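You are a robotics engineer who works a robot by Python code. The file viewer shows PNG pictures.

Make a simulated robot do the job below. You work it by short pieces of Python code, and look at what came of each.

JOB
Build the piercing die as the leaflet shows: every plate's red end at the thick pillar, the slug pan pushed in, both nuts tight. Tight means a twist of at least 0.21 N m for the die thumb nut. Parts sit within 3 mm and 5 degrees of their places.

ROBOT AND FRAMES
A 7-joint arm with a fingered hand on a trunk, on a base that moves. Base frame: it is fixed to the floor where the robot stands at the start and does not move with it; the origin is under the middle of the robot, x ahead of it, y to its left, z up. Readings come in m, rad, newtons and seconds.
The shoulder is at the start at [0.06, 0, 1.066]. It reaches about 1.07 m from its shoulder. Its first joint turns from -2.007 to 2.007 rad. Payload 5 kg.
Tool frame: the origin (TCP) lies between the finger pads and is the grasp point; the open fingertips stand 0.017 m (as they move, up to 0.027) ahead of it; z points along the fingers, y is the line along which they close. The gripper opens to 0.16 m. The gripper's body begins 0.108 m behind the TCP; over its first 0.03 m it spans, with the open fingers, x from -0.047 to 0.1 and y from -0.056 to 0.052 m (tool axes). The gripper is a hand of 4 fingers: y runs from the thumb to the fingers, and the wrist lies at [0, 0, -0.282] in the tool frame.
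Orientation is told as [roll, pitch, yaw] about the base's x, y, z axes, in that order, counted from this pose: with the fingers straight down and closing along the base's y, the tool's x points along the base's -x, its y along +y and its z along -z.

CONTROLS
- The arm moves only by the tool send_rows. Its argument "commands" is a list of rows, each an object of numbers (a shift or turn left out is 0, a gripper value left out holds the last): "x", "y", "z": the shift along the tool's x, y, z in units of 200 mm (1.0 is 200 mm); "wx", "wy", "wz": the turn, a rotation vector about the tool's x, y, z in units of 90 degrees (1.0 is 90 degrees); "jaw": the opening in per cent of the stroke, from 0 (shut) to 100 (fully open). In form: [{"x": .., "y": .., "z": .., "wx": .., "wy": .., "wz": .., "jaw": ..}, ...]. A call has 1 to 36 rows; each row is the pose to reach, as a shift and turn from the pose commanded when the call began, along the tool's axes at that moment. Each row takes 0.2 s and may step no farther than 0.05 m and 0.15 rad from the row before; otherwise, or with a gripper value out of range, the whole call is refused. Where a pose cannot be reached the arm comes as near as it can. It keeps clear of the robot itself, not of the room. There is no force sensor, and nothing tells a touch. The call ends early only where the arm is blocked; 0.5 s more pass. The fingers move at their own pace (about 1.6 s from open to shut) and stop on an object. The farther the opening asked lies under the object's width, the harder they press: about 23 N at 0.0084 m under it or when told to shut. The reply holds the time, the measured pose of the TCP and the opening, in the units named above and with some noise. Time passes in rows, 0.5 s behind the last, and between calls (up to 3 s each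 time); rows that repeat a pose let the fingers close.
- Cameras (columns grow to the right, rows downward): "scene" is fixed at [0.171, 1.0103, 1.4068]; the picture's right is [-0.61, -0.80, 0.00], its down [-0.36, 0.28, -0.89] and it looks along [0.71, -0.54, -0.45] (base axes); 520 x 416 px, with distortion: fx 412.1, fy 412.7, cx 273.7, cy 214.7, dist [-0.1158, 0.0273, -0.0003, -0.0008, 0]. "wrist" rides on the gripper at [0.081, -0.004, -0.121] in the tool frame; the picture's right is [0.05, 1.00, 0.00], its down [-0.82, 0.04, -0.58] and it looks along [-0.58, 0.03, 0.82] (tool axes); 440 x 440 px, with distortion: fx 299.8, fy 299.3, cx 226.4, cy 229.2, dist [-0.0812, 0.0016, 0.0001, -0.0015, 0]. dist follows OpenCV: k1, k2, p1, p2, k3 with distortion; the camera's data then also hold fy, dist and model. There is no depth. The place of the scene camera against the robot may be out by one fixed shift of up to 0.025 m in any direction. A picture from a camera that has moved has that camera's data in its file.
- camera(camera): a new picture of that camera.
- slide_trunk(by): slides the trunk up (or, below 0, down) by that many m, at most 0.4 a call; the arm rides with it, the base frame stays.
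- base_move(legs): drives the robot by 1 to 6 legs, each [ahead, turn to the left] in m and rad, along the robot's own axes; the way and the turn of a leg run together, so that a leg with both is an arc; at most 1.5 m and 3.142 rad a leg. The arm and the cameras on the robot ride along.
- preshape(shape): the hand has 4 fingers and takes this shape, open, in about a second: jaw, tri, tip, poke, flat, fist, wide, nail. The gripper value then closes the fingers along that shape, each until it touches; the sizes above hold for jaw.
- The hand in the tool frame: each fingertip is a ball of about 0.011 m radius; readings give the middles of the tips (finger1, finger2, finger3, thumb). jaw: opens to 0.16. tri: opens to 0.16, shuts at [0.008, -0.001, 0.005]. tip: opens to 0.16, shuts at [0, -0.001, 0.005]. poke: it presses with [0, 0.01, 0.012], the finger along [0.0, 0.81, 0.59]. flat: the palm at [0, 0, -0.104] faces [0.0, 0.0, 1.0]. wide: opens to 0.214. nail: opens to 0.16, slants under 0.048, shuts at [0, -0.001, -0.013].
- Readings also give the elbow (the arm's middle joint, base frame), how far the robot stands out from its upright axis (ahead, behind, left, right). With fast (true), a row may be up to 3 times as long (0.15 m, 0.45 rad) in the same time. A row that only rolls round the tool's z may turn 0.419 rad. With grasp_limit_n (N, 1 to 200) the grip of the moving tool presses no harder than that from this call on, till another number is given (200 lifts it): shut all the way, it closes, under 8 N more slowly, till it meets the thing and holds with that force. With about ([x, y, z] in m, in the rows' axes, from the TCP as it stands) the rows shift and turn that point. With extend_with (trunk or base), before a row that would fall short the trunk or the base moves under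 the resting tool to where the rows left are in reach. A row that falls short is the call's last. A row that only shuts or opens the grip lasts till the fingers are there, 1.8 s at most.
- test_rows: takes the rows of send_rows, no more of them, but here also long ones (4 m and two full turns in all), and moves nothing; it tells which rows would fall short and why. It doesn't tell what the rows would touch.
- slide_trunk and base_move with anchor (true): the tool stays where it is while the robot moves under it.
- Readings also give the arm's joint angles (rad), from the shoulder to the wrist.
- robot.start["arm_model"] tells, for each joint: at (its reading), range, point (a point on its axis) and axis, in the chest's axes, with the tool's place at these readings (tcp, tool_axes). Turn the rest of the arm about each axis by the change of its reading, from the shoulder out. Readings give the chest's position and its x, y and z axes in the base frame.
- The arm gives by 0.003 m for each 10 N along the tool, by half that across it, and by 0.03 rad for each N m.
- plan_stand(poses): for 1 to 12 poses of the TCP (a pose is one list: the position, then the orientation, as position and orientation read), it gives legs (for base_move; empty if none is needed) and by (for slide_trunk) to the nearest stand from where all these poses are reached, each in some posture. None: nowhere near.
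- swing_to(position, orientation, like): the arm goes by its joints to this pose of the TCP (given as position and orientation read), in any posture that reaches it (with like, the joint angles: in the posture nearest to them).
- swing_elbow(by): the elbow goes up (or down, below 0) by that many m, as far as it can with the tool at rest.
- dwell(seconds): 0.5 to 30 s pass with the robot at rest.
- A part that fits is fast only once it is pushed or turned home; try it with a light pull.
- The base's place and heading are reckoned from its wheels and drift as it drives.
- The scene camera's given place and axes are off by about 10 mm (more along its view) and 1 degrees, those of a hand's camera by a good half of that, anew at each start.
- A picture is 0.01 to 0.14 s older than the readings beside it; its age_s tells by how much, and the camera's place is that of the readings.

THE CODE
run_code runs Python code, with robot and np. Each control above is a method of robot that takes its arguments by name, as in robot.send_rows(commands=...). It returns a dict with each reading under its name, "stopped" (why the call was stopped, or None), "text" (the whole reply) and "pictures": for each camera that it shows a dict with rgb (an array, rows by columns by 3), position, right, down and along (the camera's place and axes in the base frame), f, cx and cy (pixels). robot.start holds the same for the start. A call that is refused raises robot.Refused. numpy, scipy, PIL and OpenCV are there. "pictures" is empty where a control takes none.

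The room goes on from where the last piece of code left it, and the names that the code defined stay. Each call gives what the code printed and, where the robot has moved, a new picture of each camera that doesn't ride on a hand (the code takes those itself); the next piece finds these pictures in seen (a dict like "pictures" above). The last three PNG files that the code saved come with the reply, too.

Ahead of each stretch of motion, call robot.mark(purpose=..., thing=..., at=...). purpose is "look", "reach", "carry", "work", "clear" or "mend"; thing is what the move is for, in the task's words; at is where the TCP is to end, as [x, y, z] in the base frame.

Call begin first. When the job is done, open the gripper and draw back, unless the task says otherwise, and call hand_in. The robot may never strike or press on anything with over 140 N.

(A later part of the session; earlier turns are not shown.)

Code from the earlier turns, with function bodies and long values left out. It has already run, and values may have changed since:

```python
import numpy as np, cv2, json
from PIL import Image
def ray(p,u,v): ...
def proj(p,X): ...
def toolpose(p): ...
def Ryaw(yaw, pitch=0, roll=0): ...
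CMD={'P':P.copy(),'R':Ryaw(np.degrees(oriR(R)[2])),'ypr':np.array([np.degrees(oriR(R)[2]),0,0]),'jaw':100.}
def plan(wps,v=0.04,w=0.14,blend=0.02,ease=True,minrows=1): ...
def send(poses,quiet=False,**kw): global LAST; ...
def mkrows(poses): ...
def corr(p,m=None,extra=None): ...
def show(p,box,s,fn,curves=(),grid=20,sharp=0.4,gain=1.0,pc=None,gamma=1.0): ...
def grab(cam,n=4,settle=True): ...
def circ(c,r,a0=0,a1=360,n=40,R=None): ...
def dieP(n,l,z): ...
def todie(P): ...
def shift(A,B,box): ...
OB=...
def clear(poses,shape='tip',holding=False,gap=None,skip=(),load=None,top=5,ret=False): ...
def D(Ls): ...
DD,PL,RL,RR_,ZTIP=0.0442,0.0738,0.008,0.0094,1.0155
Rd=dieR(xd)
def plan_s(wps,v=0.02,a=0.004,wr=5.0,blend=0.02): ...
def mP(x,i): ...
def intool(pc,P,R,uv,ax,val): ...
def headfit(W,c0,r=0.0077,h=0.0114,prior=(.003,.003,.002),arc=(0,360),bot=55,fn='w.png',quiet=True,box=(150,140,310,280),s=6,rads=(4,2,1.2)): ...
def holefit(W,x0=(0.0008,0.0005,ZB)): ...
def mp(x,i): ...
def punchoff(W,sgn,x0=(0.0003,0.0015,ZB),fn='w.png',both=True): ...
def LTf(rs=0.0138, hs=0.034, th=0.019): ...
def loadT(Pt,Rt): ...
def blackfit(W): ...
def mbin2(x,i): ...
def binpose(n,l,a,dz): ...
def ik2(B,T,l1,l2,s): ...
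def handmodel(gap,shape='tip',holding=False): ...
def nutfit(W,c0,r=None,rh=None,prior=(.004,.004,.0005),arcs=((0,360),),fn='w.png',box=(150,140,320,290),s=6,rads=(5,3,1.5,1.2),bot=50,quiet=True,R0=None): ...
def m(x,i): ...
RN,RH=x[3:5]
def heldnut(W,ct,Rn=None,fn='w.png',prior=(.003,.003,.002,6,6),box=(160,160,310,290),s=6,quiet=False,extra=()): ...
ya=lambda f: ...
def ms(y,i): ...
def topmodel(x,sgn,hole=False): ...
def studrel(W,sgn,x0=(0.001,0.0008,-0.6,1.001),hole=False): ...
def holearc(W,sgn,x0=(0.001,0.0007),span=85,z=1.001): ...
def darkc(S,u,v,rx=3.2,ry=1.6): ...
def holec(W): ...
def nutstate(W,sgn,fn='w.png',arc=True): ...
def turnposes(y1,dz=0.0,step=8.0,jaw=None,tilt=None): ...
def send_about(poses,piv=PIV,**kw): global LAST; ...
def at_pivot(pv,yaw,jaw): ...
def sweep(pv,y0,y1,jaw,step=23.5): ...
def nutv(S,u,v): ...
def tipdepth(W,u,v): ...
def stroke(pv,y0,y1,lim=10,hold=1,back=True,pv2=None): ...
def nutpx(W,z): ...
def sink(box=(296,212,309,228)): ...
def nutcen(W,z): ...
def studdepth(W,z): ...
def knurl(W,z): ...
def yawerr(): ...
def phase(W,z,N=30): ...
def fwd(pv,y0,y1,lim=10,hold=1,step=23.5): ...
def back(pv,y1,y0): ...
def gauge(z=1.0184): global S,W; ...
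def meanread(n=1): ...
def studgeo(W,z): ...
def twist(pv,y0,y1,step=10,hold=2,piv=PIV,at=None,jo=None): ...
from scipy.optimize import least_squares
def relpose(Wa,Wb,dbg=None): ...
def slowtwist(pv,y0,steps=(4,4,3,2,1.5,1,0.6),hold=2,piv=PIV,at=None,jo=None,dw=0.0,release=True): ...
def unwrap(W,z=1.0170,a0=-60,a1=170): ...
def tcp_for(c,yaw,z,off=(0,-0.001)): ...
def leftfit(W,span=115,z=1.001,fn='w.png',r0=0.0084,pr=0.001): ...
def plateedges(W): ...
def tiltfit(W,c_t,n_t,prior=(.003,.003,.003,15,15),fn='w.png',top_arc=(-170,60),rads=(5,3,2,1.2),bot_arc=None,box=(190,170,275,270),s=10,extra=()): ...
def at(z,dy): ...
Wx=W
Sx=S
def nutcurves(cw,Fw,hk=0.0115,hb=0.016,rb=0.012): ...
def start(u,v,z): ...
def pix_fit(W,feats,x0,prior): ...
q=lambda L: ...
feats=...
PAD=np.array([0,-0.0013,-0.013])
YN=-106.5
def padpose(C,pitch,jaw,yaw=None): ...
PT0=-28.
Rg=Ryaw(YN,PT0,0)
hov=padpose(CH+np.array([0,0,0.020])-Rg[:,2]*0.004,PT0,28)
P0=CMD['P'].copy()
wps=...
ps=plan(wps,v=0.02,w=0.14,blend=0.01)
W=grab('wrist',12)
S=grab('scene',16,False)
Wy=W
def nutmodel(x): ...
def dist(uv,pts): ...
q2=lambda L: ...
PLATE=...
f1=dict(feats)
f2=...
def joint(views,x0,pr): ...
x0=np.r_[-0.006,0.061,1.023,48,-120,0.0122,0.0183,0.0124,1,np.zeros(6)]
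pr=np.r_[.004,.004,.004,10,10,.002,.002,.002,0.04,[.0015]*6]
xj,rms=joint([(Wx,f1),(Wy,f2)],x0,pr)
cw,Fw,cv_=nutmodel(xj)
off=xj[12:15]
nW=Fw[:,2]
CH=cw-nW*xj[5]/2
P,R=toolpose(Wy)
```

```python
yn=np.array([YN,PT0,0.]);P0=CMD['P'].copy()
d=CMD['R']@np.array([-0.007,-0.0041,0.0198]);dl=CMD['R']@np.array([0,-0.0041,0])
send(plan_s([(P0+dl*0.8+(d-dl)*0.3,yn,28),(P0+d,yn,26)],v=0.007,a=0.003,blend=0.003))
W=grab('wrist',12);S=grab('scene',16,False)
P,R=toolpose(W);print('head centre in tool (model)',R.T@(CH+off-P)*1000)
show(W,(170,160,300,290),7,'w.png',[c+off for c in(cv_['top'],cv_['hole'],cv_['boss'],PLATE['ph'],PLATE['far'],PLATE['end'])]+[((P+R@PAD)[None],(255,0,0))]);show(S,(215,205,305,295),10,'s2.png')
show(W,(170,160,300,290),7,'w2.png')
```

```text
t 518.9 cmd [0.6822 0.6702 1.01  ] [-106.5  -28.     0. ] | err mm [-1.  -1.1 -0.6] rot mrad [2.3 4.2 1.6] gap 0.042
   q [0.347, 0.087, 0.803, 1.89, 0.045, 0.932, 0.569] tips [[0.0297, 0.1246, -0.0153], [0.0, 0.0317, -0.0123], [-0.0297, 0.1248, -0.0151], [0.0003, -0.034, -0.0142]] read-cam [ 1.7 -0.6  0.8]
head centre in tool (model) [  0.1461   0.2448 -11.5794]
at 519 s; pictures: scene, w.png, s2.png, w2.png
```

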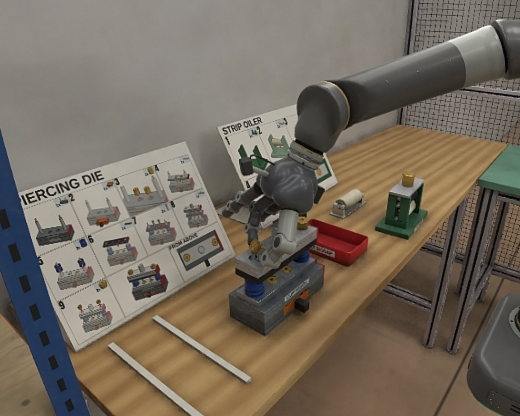

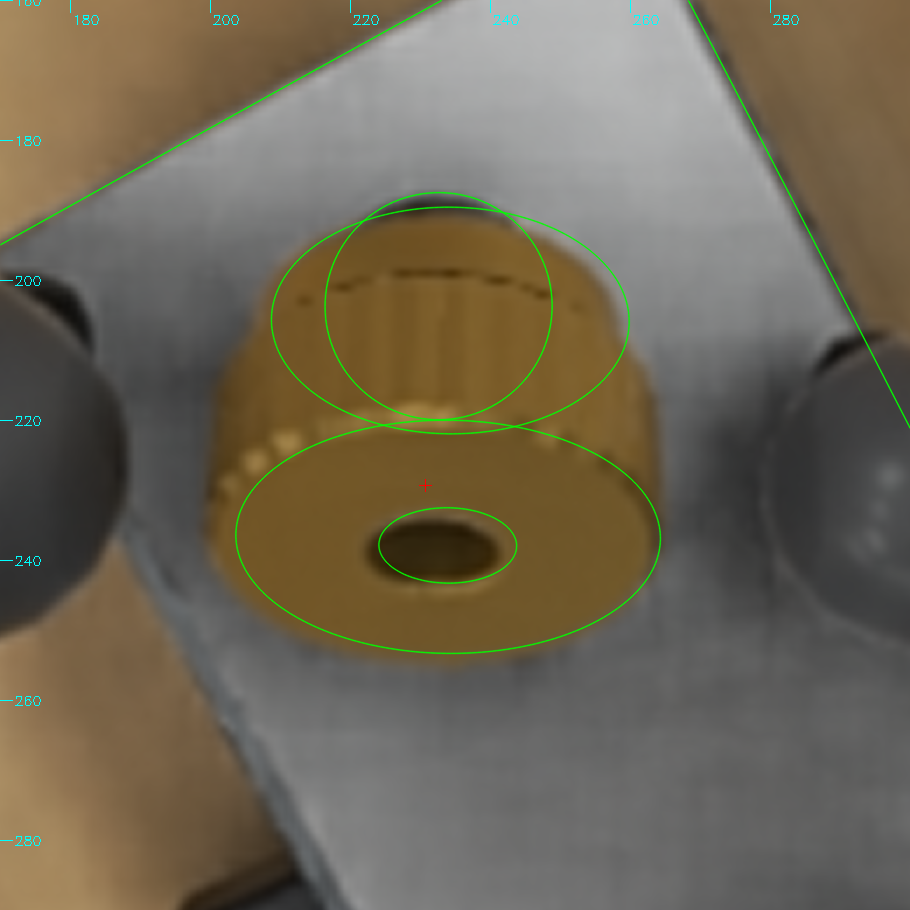

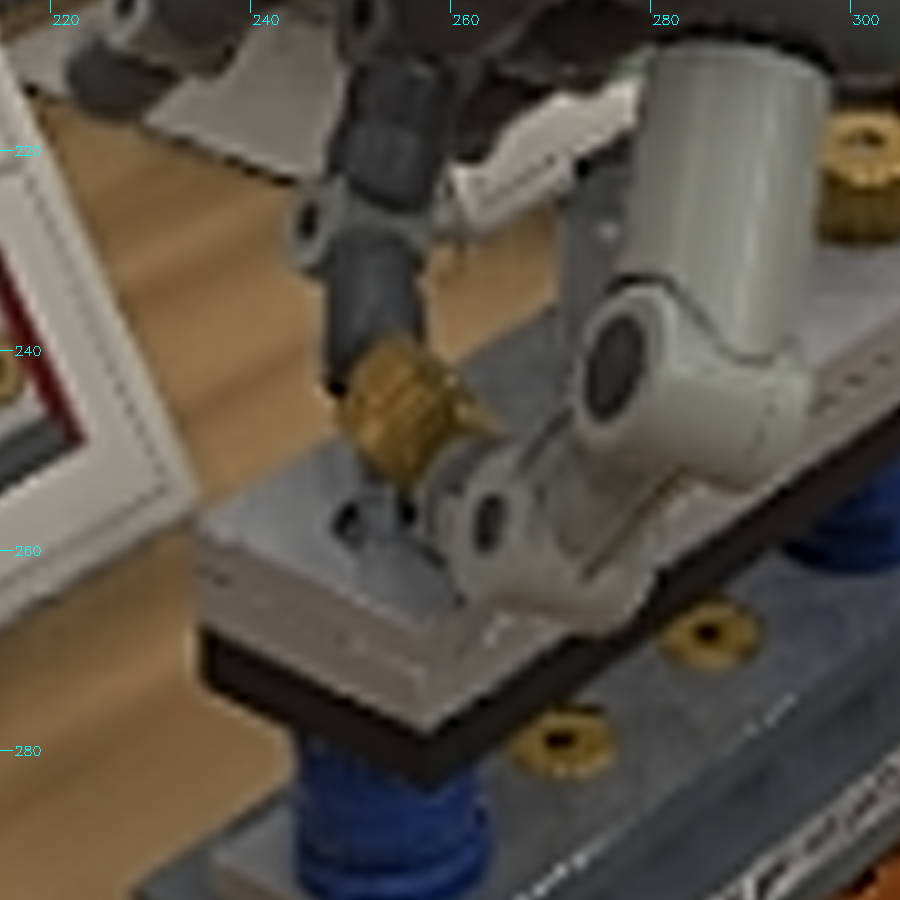

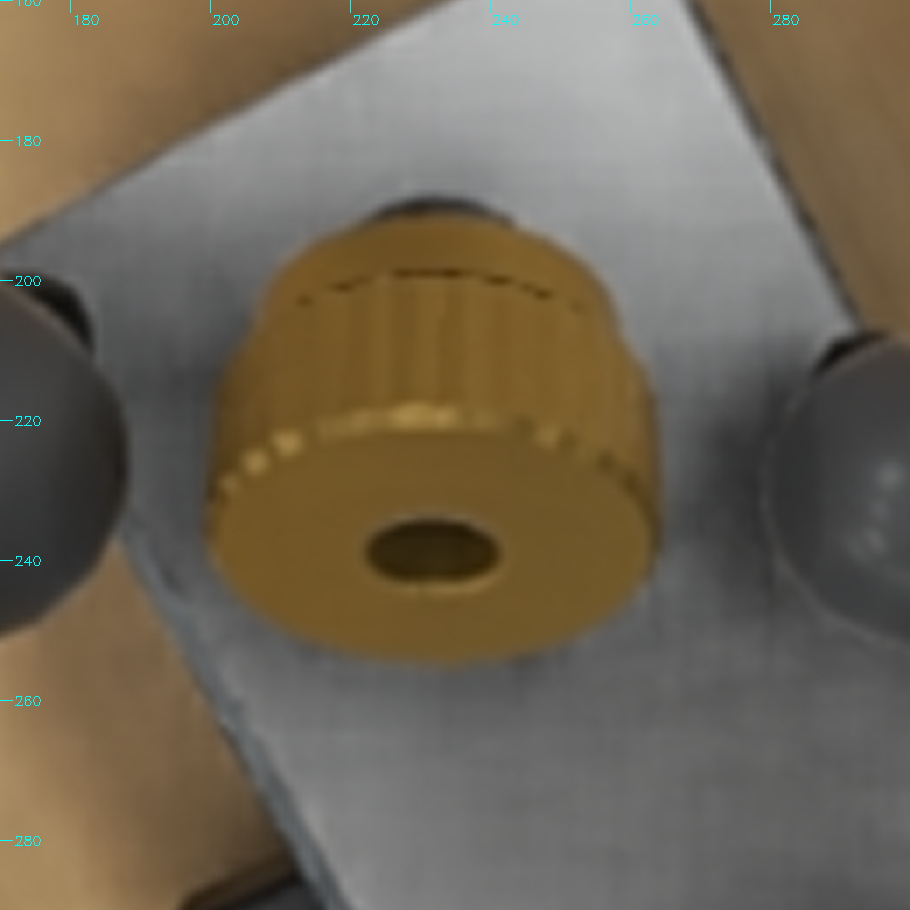

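```python
Wz=W
Pg=CMD['P']+CMD['R']@np.array([0,0.0004,0.0004])
send([(Pg,yn,20.),(Pg,yn,16.),(Pg,yn,0.),(Pg,yn,0.)],grasp_limit_n=8)
W=grab('wrist',12);S=grab('scene',16,False)
show(W,(170,160,300,290),7,'w2.png');show(S,(215,205,305,295),10,'s2.png')
```

```text
t 521.2 cmd [0.6826 0.6703 1.0097] [-106.5  -28.     0. ] | err mm [ 0.9 -2.5  1.5] rot mrad [3.8 1.6 0.5] gap 0.0178
   q [0.351, 0.086, 0.801, 1.887, 0.045, 0.935, 0.562] tips [[0.0303, 0.1225, -0.0125], [0.0009, 0.019, -0.009], [-0.0299, 0.1216, -0.0106], [0.0003, -0.0238, -0.0116]] read-cam [ 1.2 -1.2  1.7]
at 521 s; pictures: scene, w2.png, s2.png
```

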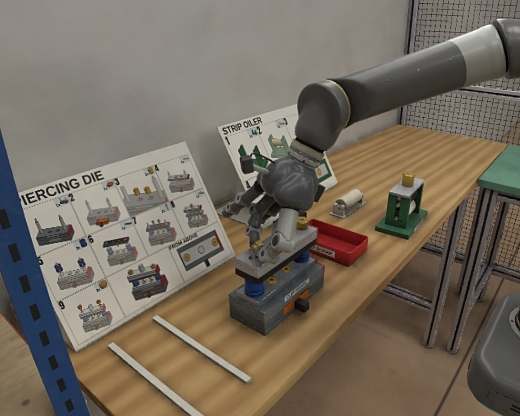

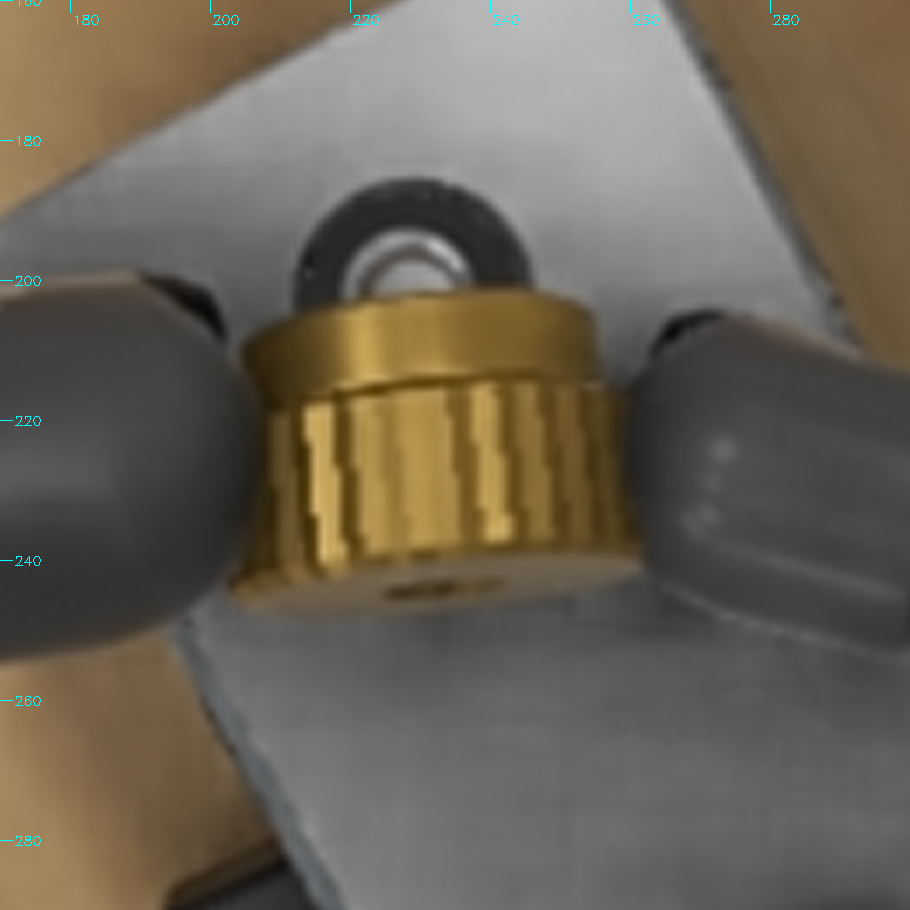

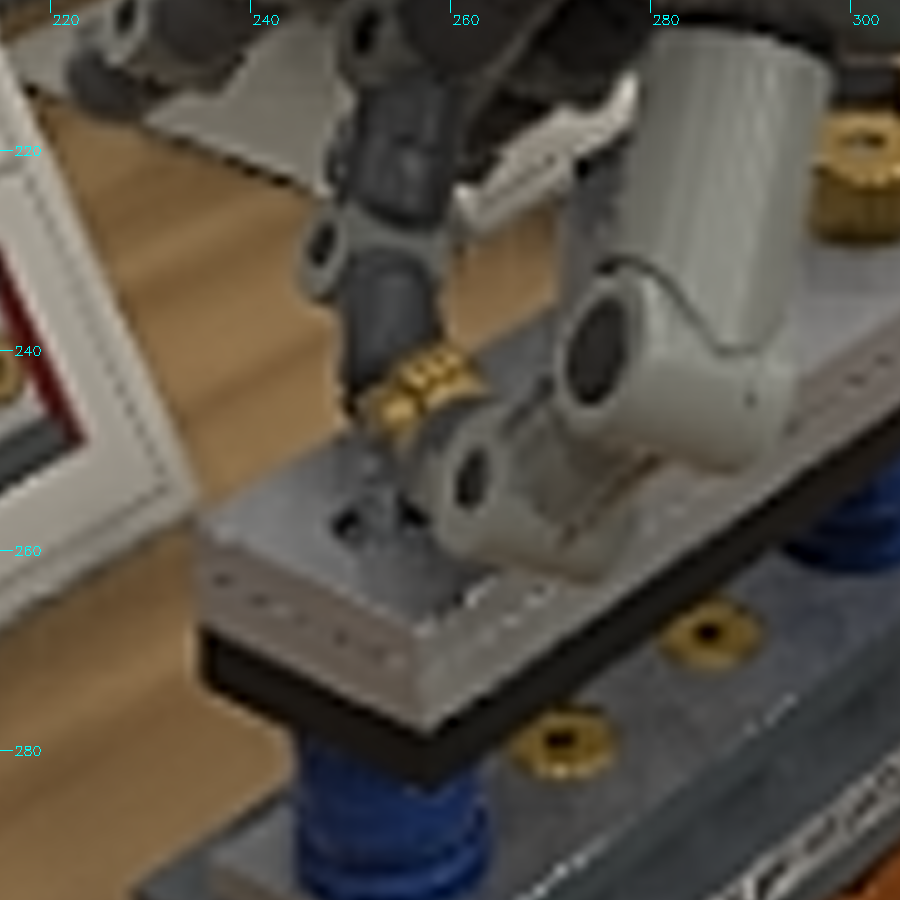

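```python
Wa=W;Sa=S
send([(Pg+[0,0,dz],yn,0.) for dz in(0.001,0.003,0.006)],grasp_limit_n=10)
W=grab('wrist',12);S=grab('scene',16,False)
a=show(Wa,(170,170,300,270),7,None);b=show(W,(170,170,300,270),7,None);Image.fromarray(np.vstack([a,b])).save('w2.png');show(S,(225,215,285,275),14,'s2.png')
```

```text
t 522.3 cmd [0.6826 0.6703 1.0157] [-106.5  -28.     0. ] | err mm [ 0.5 -0.9 -2.2] rot mrad [-0.2  3.8  0.5] gap 0.0157
   q [0.346, 0.086, 0.801, 1.88, 0.038, 0.944, 0.567] tips [[0.0303, 0.1045, -0.0004], [0.0003, 0.0171, -0.0102], [-0.0303, 0.1039, 0.0021], [0.0003, -0.0236, -0.0138]] read-cam [ 1.3 -0.4  2.8]
at 522 s; pictures: scene, w2.png, s2.png
```

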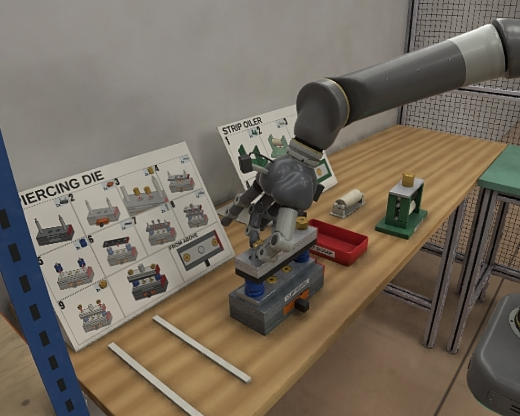

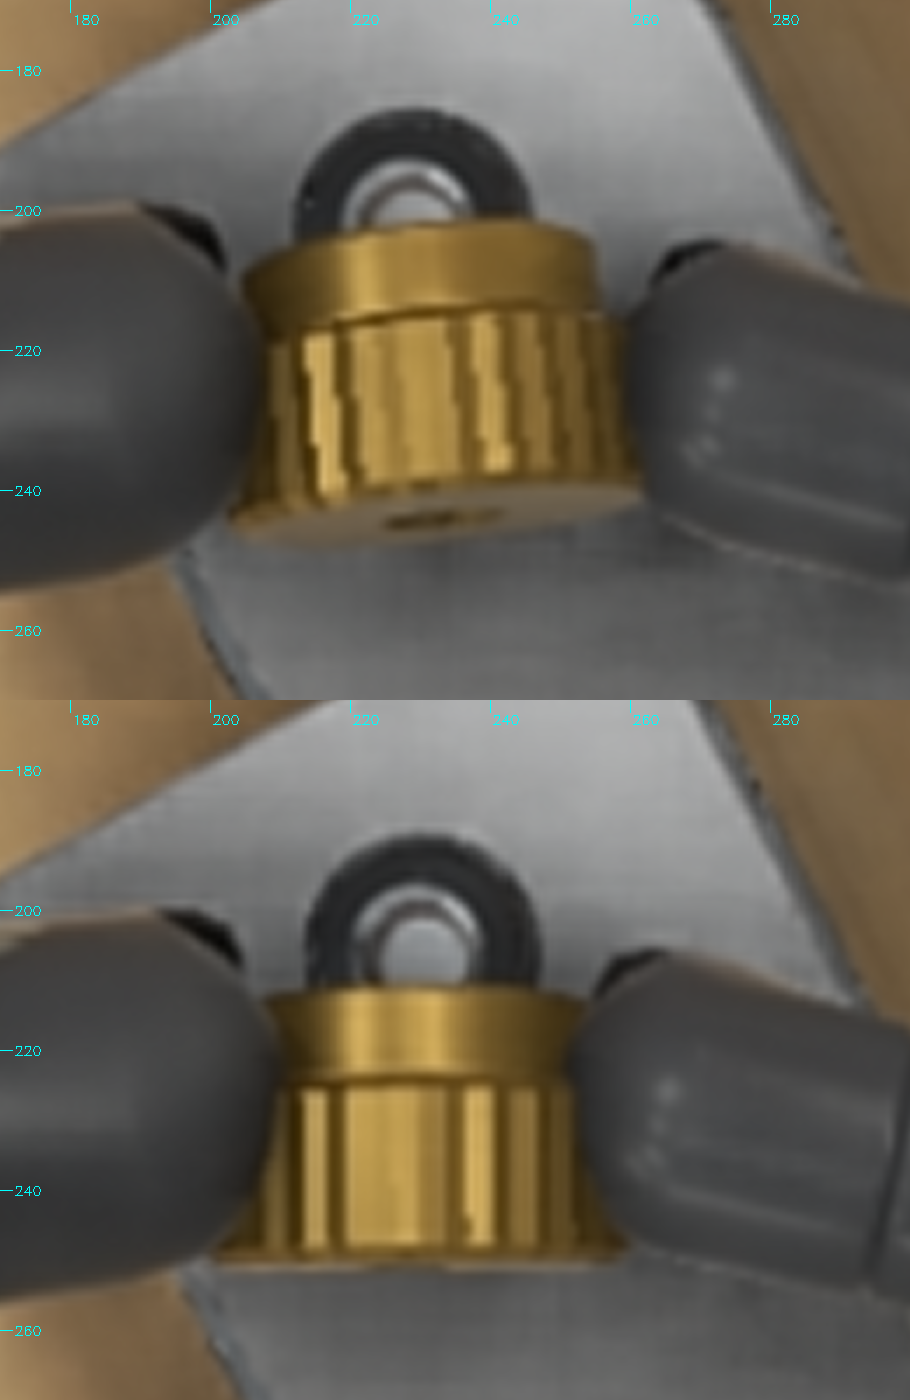

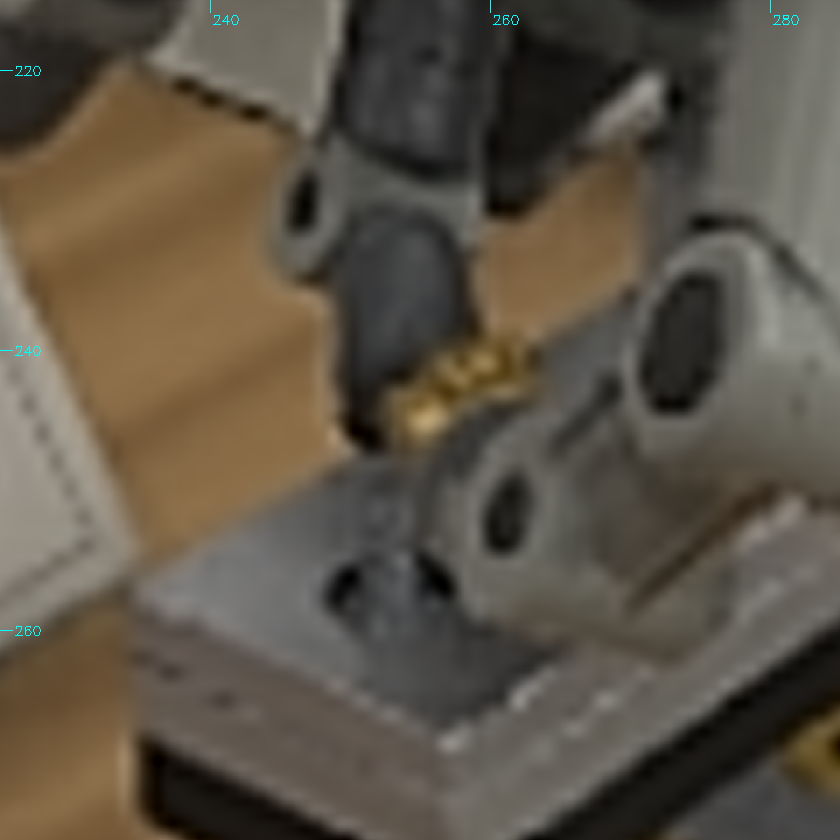

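```python
Wb=W;Sb=S
send([(Pg+[0,0,dz],yn,0.) for dz in(0.0075,0.009)])
W=grab('wrist',12);S=grab('scene',16,False)
print('nut in hand px',shift(Wb,W,(212,213,250,255)),'plate hole px',shift(Wb,W,(210,184,252,206)),'scene',shift(Sb,S,(252,238,264,247)))
a=show(Wb,(170,170,300,270),7,None);b=show(W,(170,170,300,270),7,None);Image.fromarray(np.vstack([a,b])).save('w2.png');show(S,(225,215,285,275),14,'s2.png')
```

```text
t 523.2 cmd [0.6826 0.6703 1.0187] [-106.5  -28.     0. ] | err mm [-1.2 -0.8 -1. ] rot mrad [2.  2.6 0.9] gap 0.0153
   q [0.346, 0.082, 0.799, 1.873, 0.037, 0.955, 0.567] tips [[0.0304, 0.1017, 0.0008], [0.0003, 0.0171, -0.0102], [-0.0301, 0.1127, -0.0033], [0.0003, -0.0236, -0.0138]] read-cam [2.8 0.5 0.5]
nut in hand px (array([ 0.57, -0.25]), 0.971) plate hole px (array([-0.26,  0.59]), 0.992) scene (array([-0.32, -1.51]), 0.972)
at 523 s; pictures: scene, w2.png, s2.png
```

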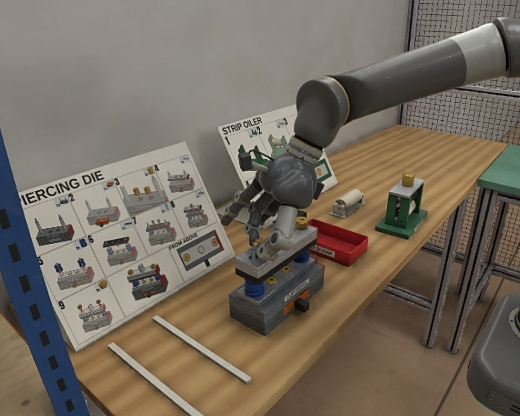

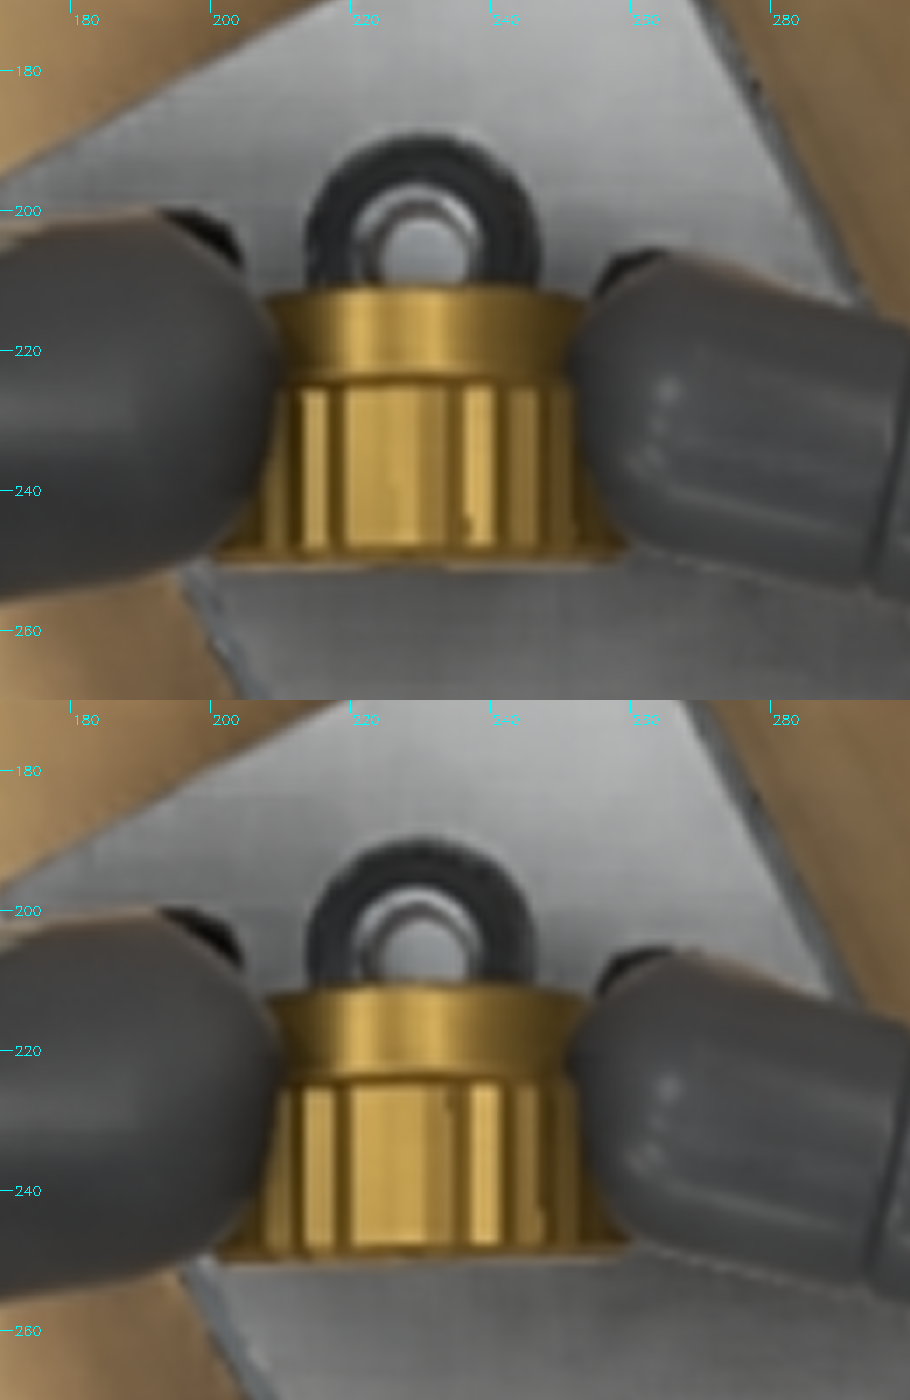

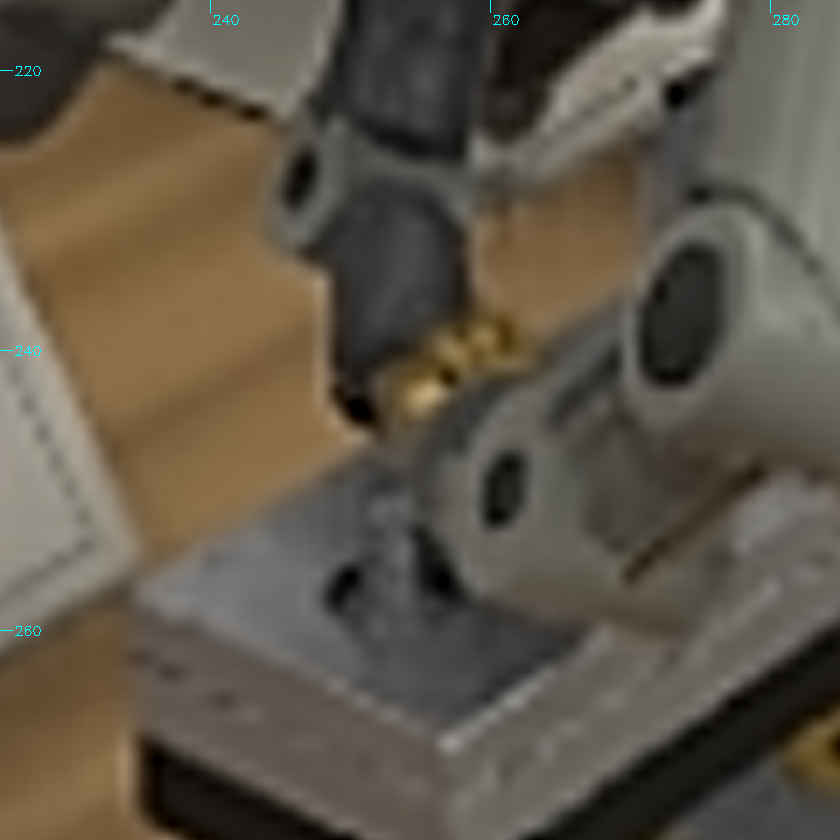

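```python
Wc=W;P,R=toolpose(W);pc=corr(W)
d=R.T@ray(pc,229.8,250.3);d/=np.linalg.norm(d);c0=R.T@(pc['position']-P)
nt=np.array([-d[2],0,d[0]]);nt/=np.linalg.norm(nt);top_t=c0+d*0.142
print('top',top_t,'axis',nt,np.degrees(np.arccos(-nt[2])))
HC=top_t-nt*0.006
F_t=np.c_[np.cross([0,1,0],nt),[0,1,0],nt]
NUTP=np.vstack([circ(top_t,0.0148,n=24,R=F_t),circ(top_t-nt*0.012,0.0148,n=24,R=F_t),circ(top_t-nt*0.018,0.012,n=24,R=F_t)])
show(W,(170,170,300,270),7,'w2.png',[P+NUTP[i*24:(i+1)*24]@R.T for i in range(3)])
def hcpose(C,yaw,pitch,jaw=0):
    y=np.array([yaw,pitch,0.]);return (C-Ryaw(*y)@HC,y,float(jaw))
C0=CMD['P']+CMD['R']@HC;print('head centre now',todie(C0))
keys=[(todie(C0),YN,PT0),(todie(C0)+[-0.001,-0.006,0.004],YN+4,PT0+6),(np.array([0,0.040,1.026]),-75,20)]
ps=[]
for t in np.linspace(0,1,3)[1:]: k=[a+(b-a)*t for a,b in zip(keys[0],keys[1])];ps.append(hcpose(dieP(*k[0]),k[1],k[2]))
for t in np.linspace(0,1,11)[1:]: k=[a+(b-a)*t for a,b in zip(keys[1],keys[2])];ps.append(hcpose(dieP(*k[0]),k[1],k[2]))
OB['pilL']=('c',np.array([0,PL,1.0085]),0.004,0.0075)
clear(ps,'nail',holding=True,gap=0.0155,skip=('nut2','punchL','punchR'),load=(NUTP,np.zeros(len(NUTP))),top=4)
print([round((min((p[0]+NUTP@Ryaw(*p[1]).T)[:,2])-1.001)*1000,1) for p in ps])
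print([[(n,round(v[0]*1000),v[1]) for n,v in clear([p],'nail',holding=True,gap=0.0155,skip=('nut2','punchL','punchR','top','black'),load=(NUTP,np.zeros(len(NUTP))),ret=True,top=2)] for p in ps])
print(robot.test_rows(commands=mkrows(ps))['text'])
```

```text
top [-0.0093 -0.0012 -0.0171] axis [-0.7755  0.     -0.6314] 50.848121551766255
head centre now [-0.0056  0.0634  1.0282]
clear: [('pilL', 2, 'load', 0), ('top', 9, 'load', 11), ('shank', 9, 'load', 11), ('black', 32, 'load', 11)] rows 12
[np.float64(13.4), np.float64(15.3), np.float64(14.6), np.float64(13.9), np.float64(13.0), np.float64(12.1), np.float64(11.2), np.float64(10.5), np.float64(9.9), np.float64(9.4), np.float64(8.9), np.float64(8.5)]
[[('pilL', 2, 'load'), ('shank', 20, 'f3c')], [('pilL', 6, 'load'), ('shank', 23, 'f2')], [('pilL', 8, 'load'), ('shank', 24, 'f2')], [('pilL', 10, 'load'), ('shank', 25, 'f2')], [('pilL', 13, 'thumb'), ('shank', 24, 'load')], [('pilL', 13, 'thumb'), ('shank', 22, 'load')], [('pilL', 13, 'thumb'), ('shank', 20, 'load')], [('pilL', 14, 'thumb'), ('shank', 17, 'load')], [('pilL', 14, 'load'), ('shank', 15, 'load')], [('shank', 13, 'load'), ('pilL', 13, 'load')], [('shank', 11, 'load'), ('pilL', 14, 'load')], [('shank', 9, 'load'), ('pilL', 15, 'load')]]
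every row is in reach
fingertips at the last pose, as now bent (base frame): [[0.784, 0.692, 1.001], [0.708, 0.647, 1.023], [0.808, 0.642, 1.026], [0.669, 0.638, 1.026]]
at 523 s; pictures: scene, w2.png
```

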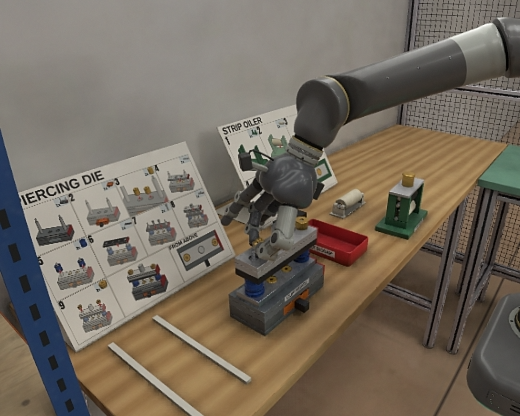

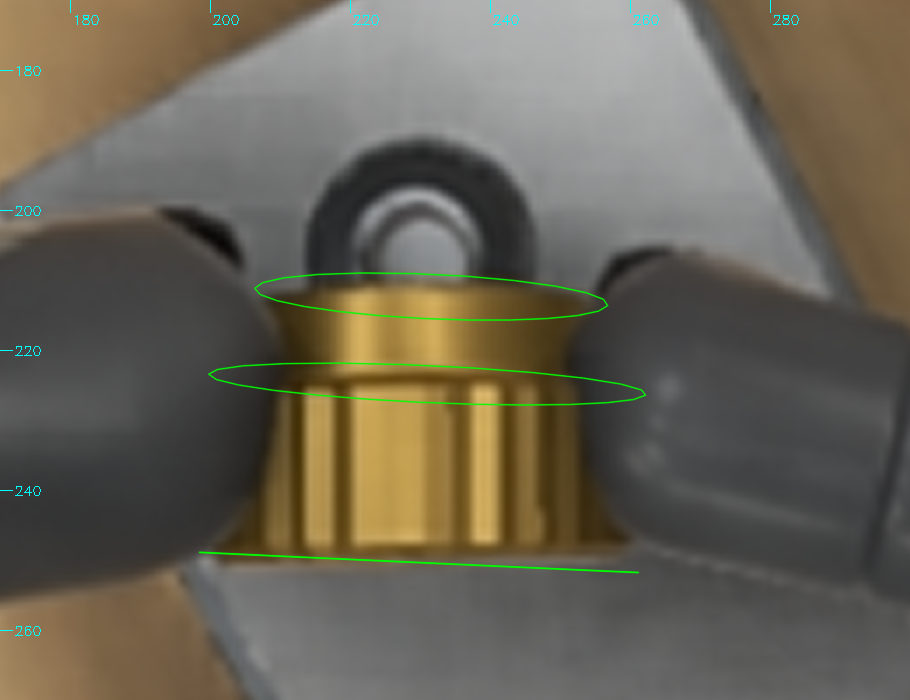

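```python
top_t=c0+d*0.149;HC=top_t-nt*0.006
NUTP=np.vstack([circ(top_t,0.0148,n=24,R=F_t),circ(top_t-nt*0.012,0.0148,n=24,R=F_t),circ(top_t-nt*0.018,0.012,n=24,R=F_t)])
C0=CMD['P']+CMD['R']@HC;print('head centre now',todie(C0),HC)
keys=[(todie(C0),YN,PT0),(todie(C0)+[-0.001,-0.006,0.002],YN+3,PT0+4),(np.array([0,0.0405,1.0235]),-75,20)]
ps=[]
for t in (0.35,1): k=[a+(b-a)*t for a,b in zip(keys[0],keys[1])];ps.append(hcpose(dieP(*k[0]),k[1],k[2]))
for t in np.r_[np.arange(1,9)/8.9,0.965,1]: k=[a+(b-a)*t for a,b in zip(keys[1],keys[2])];ps.append(hcpose(dieP(*k[0]),k[1],k[2]))
clear(ps,'nail',holding=True,gap=0.0155,skip=('nut2','punchL','punchR'),load=(NUTP,np.zeros(len(NUTP))),top=4)
print([round(float(min((p[0]+NUTP@Ryaw(*p[1]).T)[:,2])-1.001)*1000,1) for p in ps],[round(float(min((p[0]+np.array([[0.008,0,0.004],[-0.008,0,0.004]])@Ryaw(*p[1]).T)[:,2])-1.001)*1000,1) for p in ps])
robot.mark(purpose='mend',thing='second thumb nut',at=[float(v) for v in ps[-1][0]-[0,0,0.005]])
send(ps)
W=grab('wrist',12);S=grab('scene',16,False)
P,R=toolpose(W)
show(W,(170,140,300,280),7,'w2.png',[P+NUTP[i*24:(i+1)*24]@R.T for i in range(3)]+[PLATE['ph'],PLATE['far'],PLATE['near']]);show(S,(225,205,305,275),12,'s2.png')
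```

```text
head centre now [-0.0061  0.0621  1.0213] [-0.0091 -0.0009 -0.0079]
clear: [('pilL', 2, 'load', 0), ('top', 6, 'load', 0), ('shank', 10, 'load', 11), ('black', 28, 'load', 0)] rows 12
[5.3, 6.5, 6.4, 6.4, 6.0, 5.7, 5.5, 5.5, 5.6, 5.8, 5.9, 6.0] [10.9, 11.9, 11.5, 11.1, 10.9, 10.7, 10.4, 9.0, 7.7, 6.5, 5.8, 5.5]
t 526.1 cmd [0.6892 0.646  1.013 ] [-75.  20.   0.] | err mm [-1.  -1.3  0.3] rot mrad [0.5 0.1 0.4] gap 0.0146
   q [-0.229, 0.513, 0.646, 1.325, -1.222, 2.049, 0.171] tips [[0.0298, 0.0946, 0.0041], [0.0003, 0.0171, -0.0102], [-0.0295, 0.0939, 0.0056], [0.0003, -0.0236, -0.0138]] read-cam [1.5 0.  0.1]
at 526 s; pictures: scene, w2.png, s2.png
```

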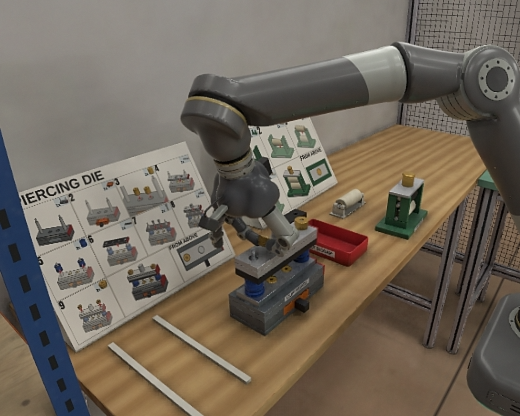

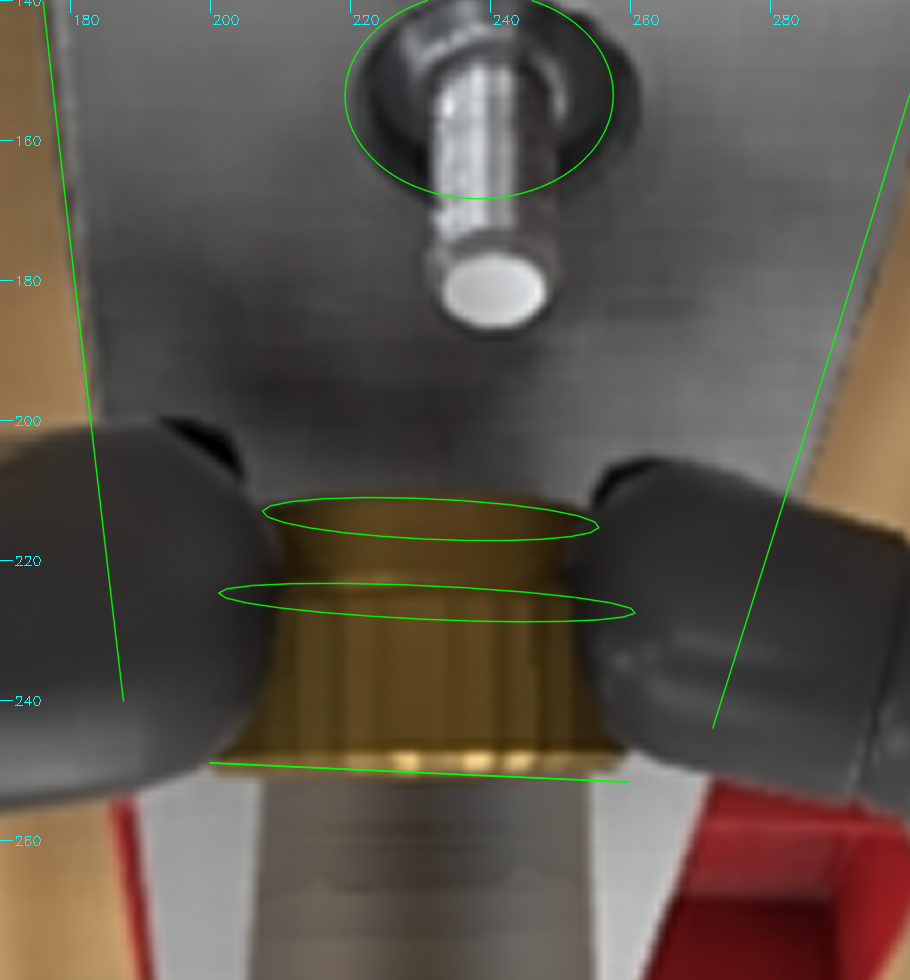

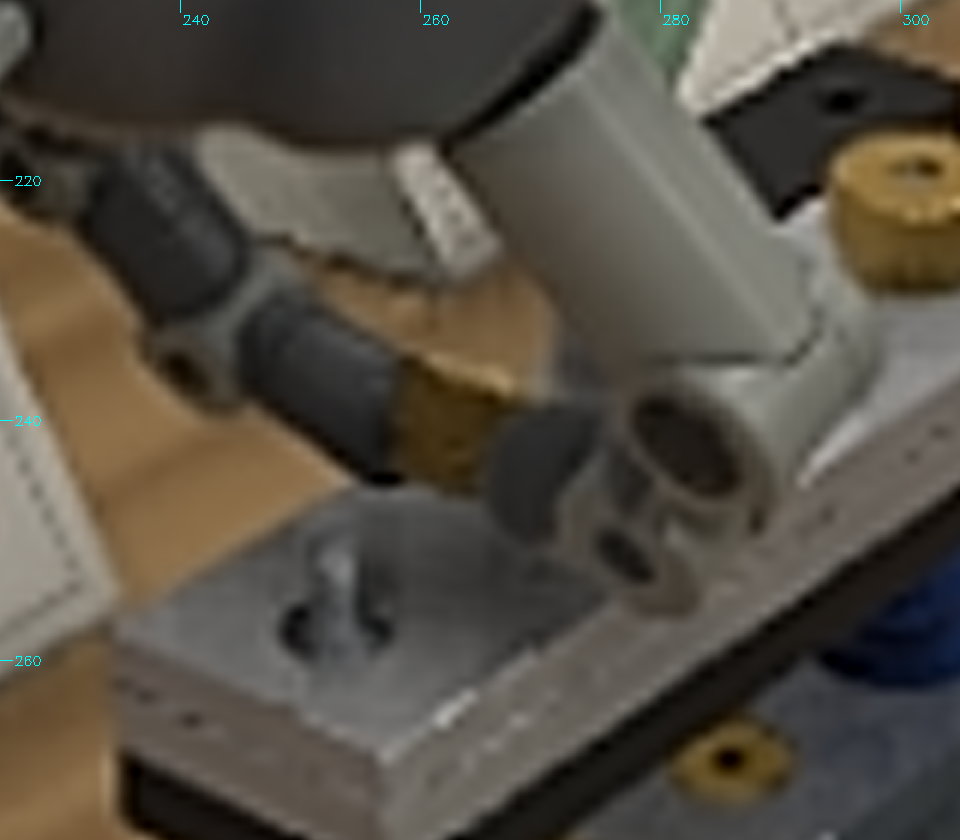

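```python
y20=np.array([-75,20,0.]);P0=CMD['P'].copy();Wd=W;Sd=S
sh=Rd@np.array([0.002,0,0])
send([(P0+sh*t+[0,0,-dz],y20,0.) for t,dz in((0.6,0.002),(1,0.0045),(1,0.006))])
W=grab('wrist',12);S=grab('scene',16,False)
print('nut in hand px',shift(Wd,W,(212,213,250,255)),'scene',shift(Sd,S,(256,233,268,247)))
P,R=toolpose(W)
show(W,(170,140,300,280),7,'w2.png',[PLATE['ph'],PLATE['far'],PLATE['near']],gamma=0.7);show(S,(235,220,295,270),16,'s2.png',gamma=0.8)
```

```text
t 527.1 cmd [0.6912 0.6465 1.007 ] [-75.  20.   0.] | err mm [-0.6  1.1  1.1] rot mrad [ 2.1 -0.9  0.9] gap 0.0146
   q [-0.23, 0.525, 0.644, 1.321, -1.222, 2.039, 0.18] tips [[0.0298, 0.0946, 0.0041], [0.0003, 0.0171, -0.0102], [-0.0295, 0.0939, 0.0056], [0.0003, -0.0236, -0.0138]] read-cam [ 1.2 -0.8  0. ]
nut in hand px (array([-0.12,  0.05]), 0.99) scene (array([-1.57,  2.59]), 0.948)
at 527 s; pictures: scene, w2.png, s2.png
```

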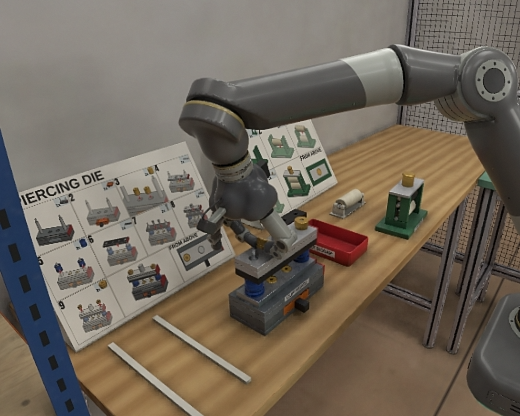

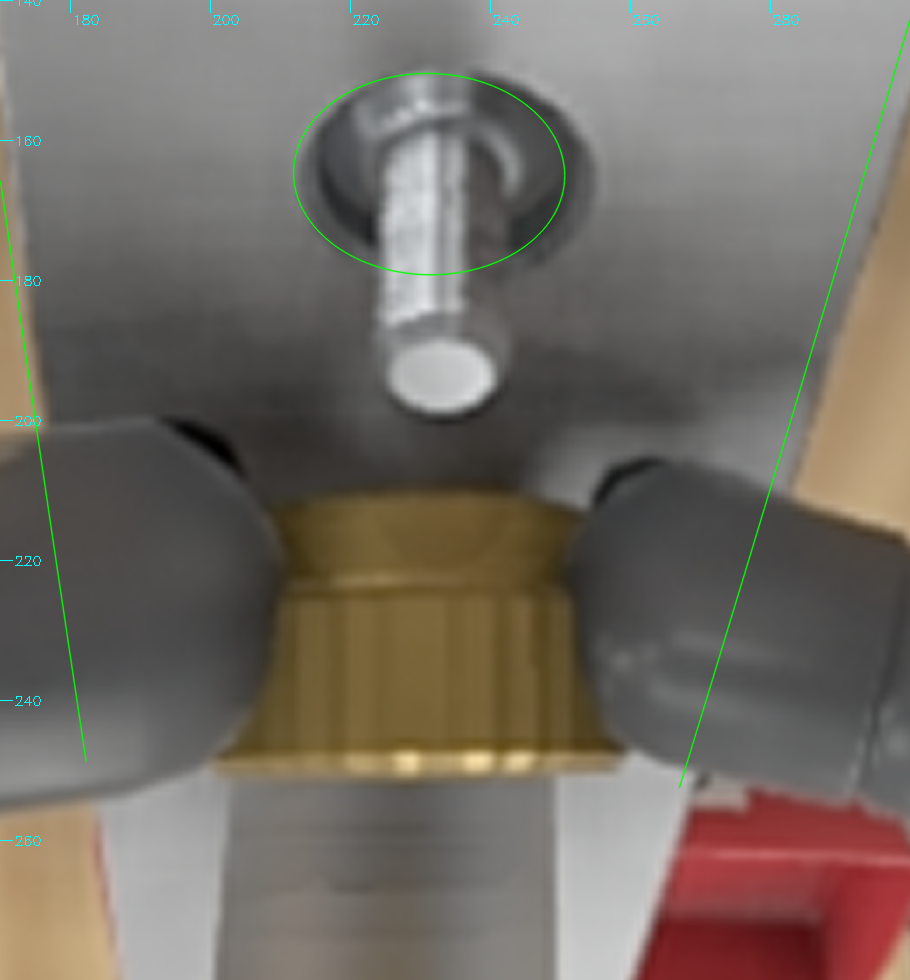

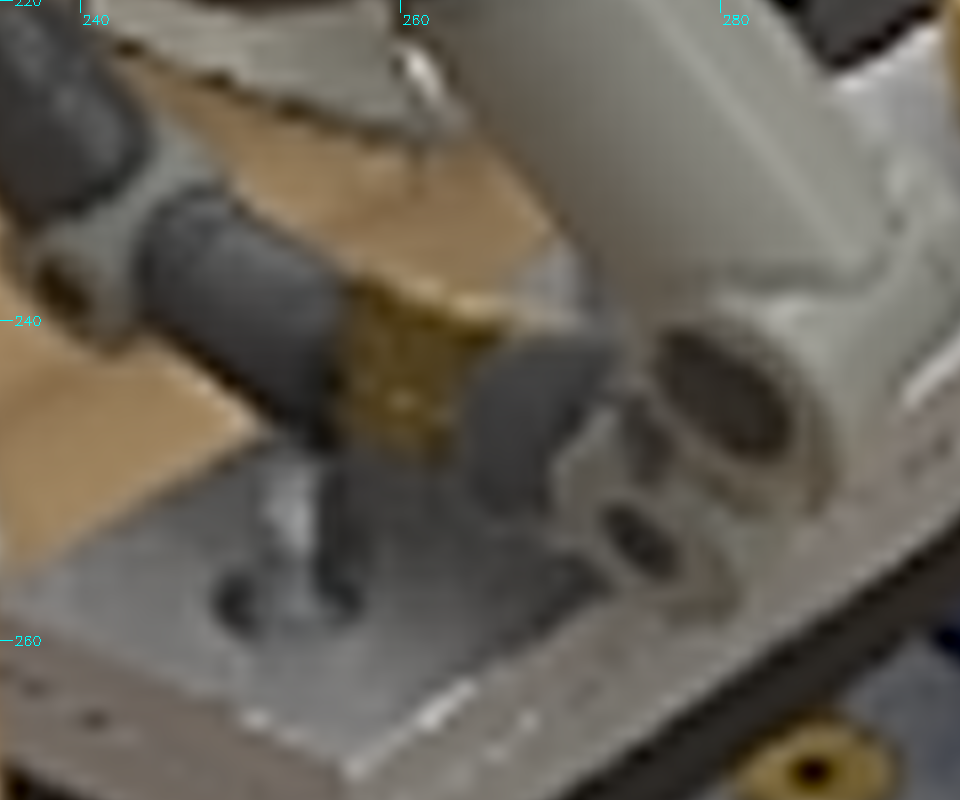

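```python
P1=CMD['P']+[0,0,-0.001]
send([(P1,y20,0.),(P1,y20,12.),(P1,y20,16.),(P1+[0,0,0.001],y20,21.),(P1+[0,0,0.002],y20,26.)])
W=grab('wrist',12);S=grab('scene',16,False)
show(W,(170,140,300,280),7,'w2.png',gamma=0.7);show(S,(235,220,295,270),16,'s2.png',gamma=0.8)
```

```text
t 529.5 cmd [0.6912 0.6465 1.008 ] [-75.  20.   0.] | err mm [-0.9 -1.2 -0.1] rot mrad [ 0.6 -0.4 -1.5] gap 0.0393
   q [-0.23, 0.522, 0.644, 1.321, -1.22, 2.04, 0.176] tips [[0.0294, 0.1233, -0.0125], [0.0003, 0.0314, -0.0115], [-0.0302, 0.125, -0.0143], [-0.0001, -0.033, -0.0141]] read-cam [ 1.9 -0.4  0.9]
at 529 s; pictures: scene, w2.png, s2.png
```

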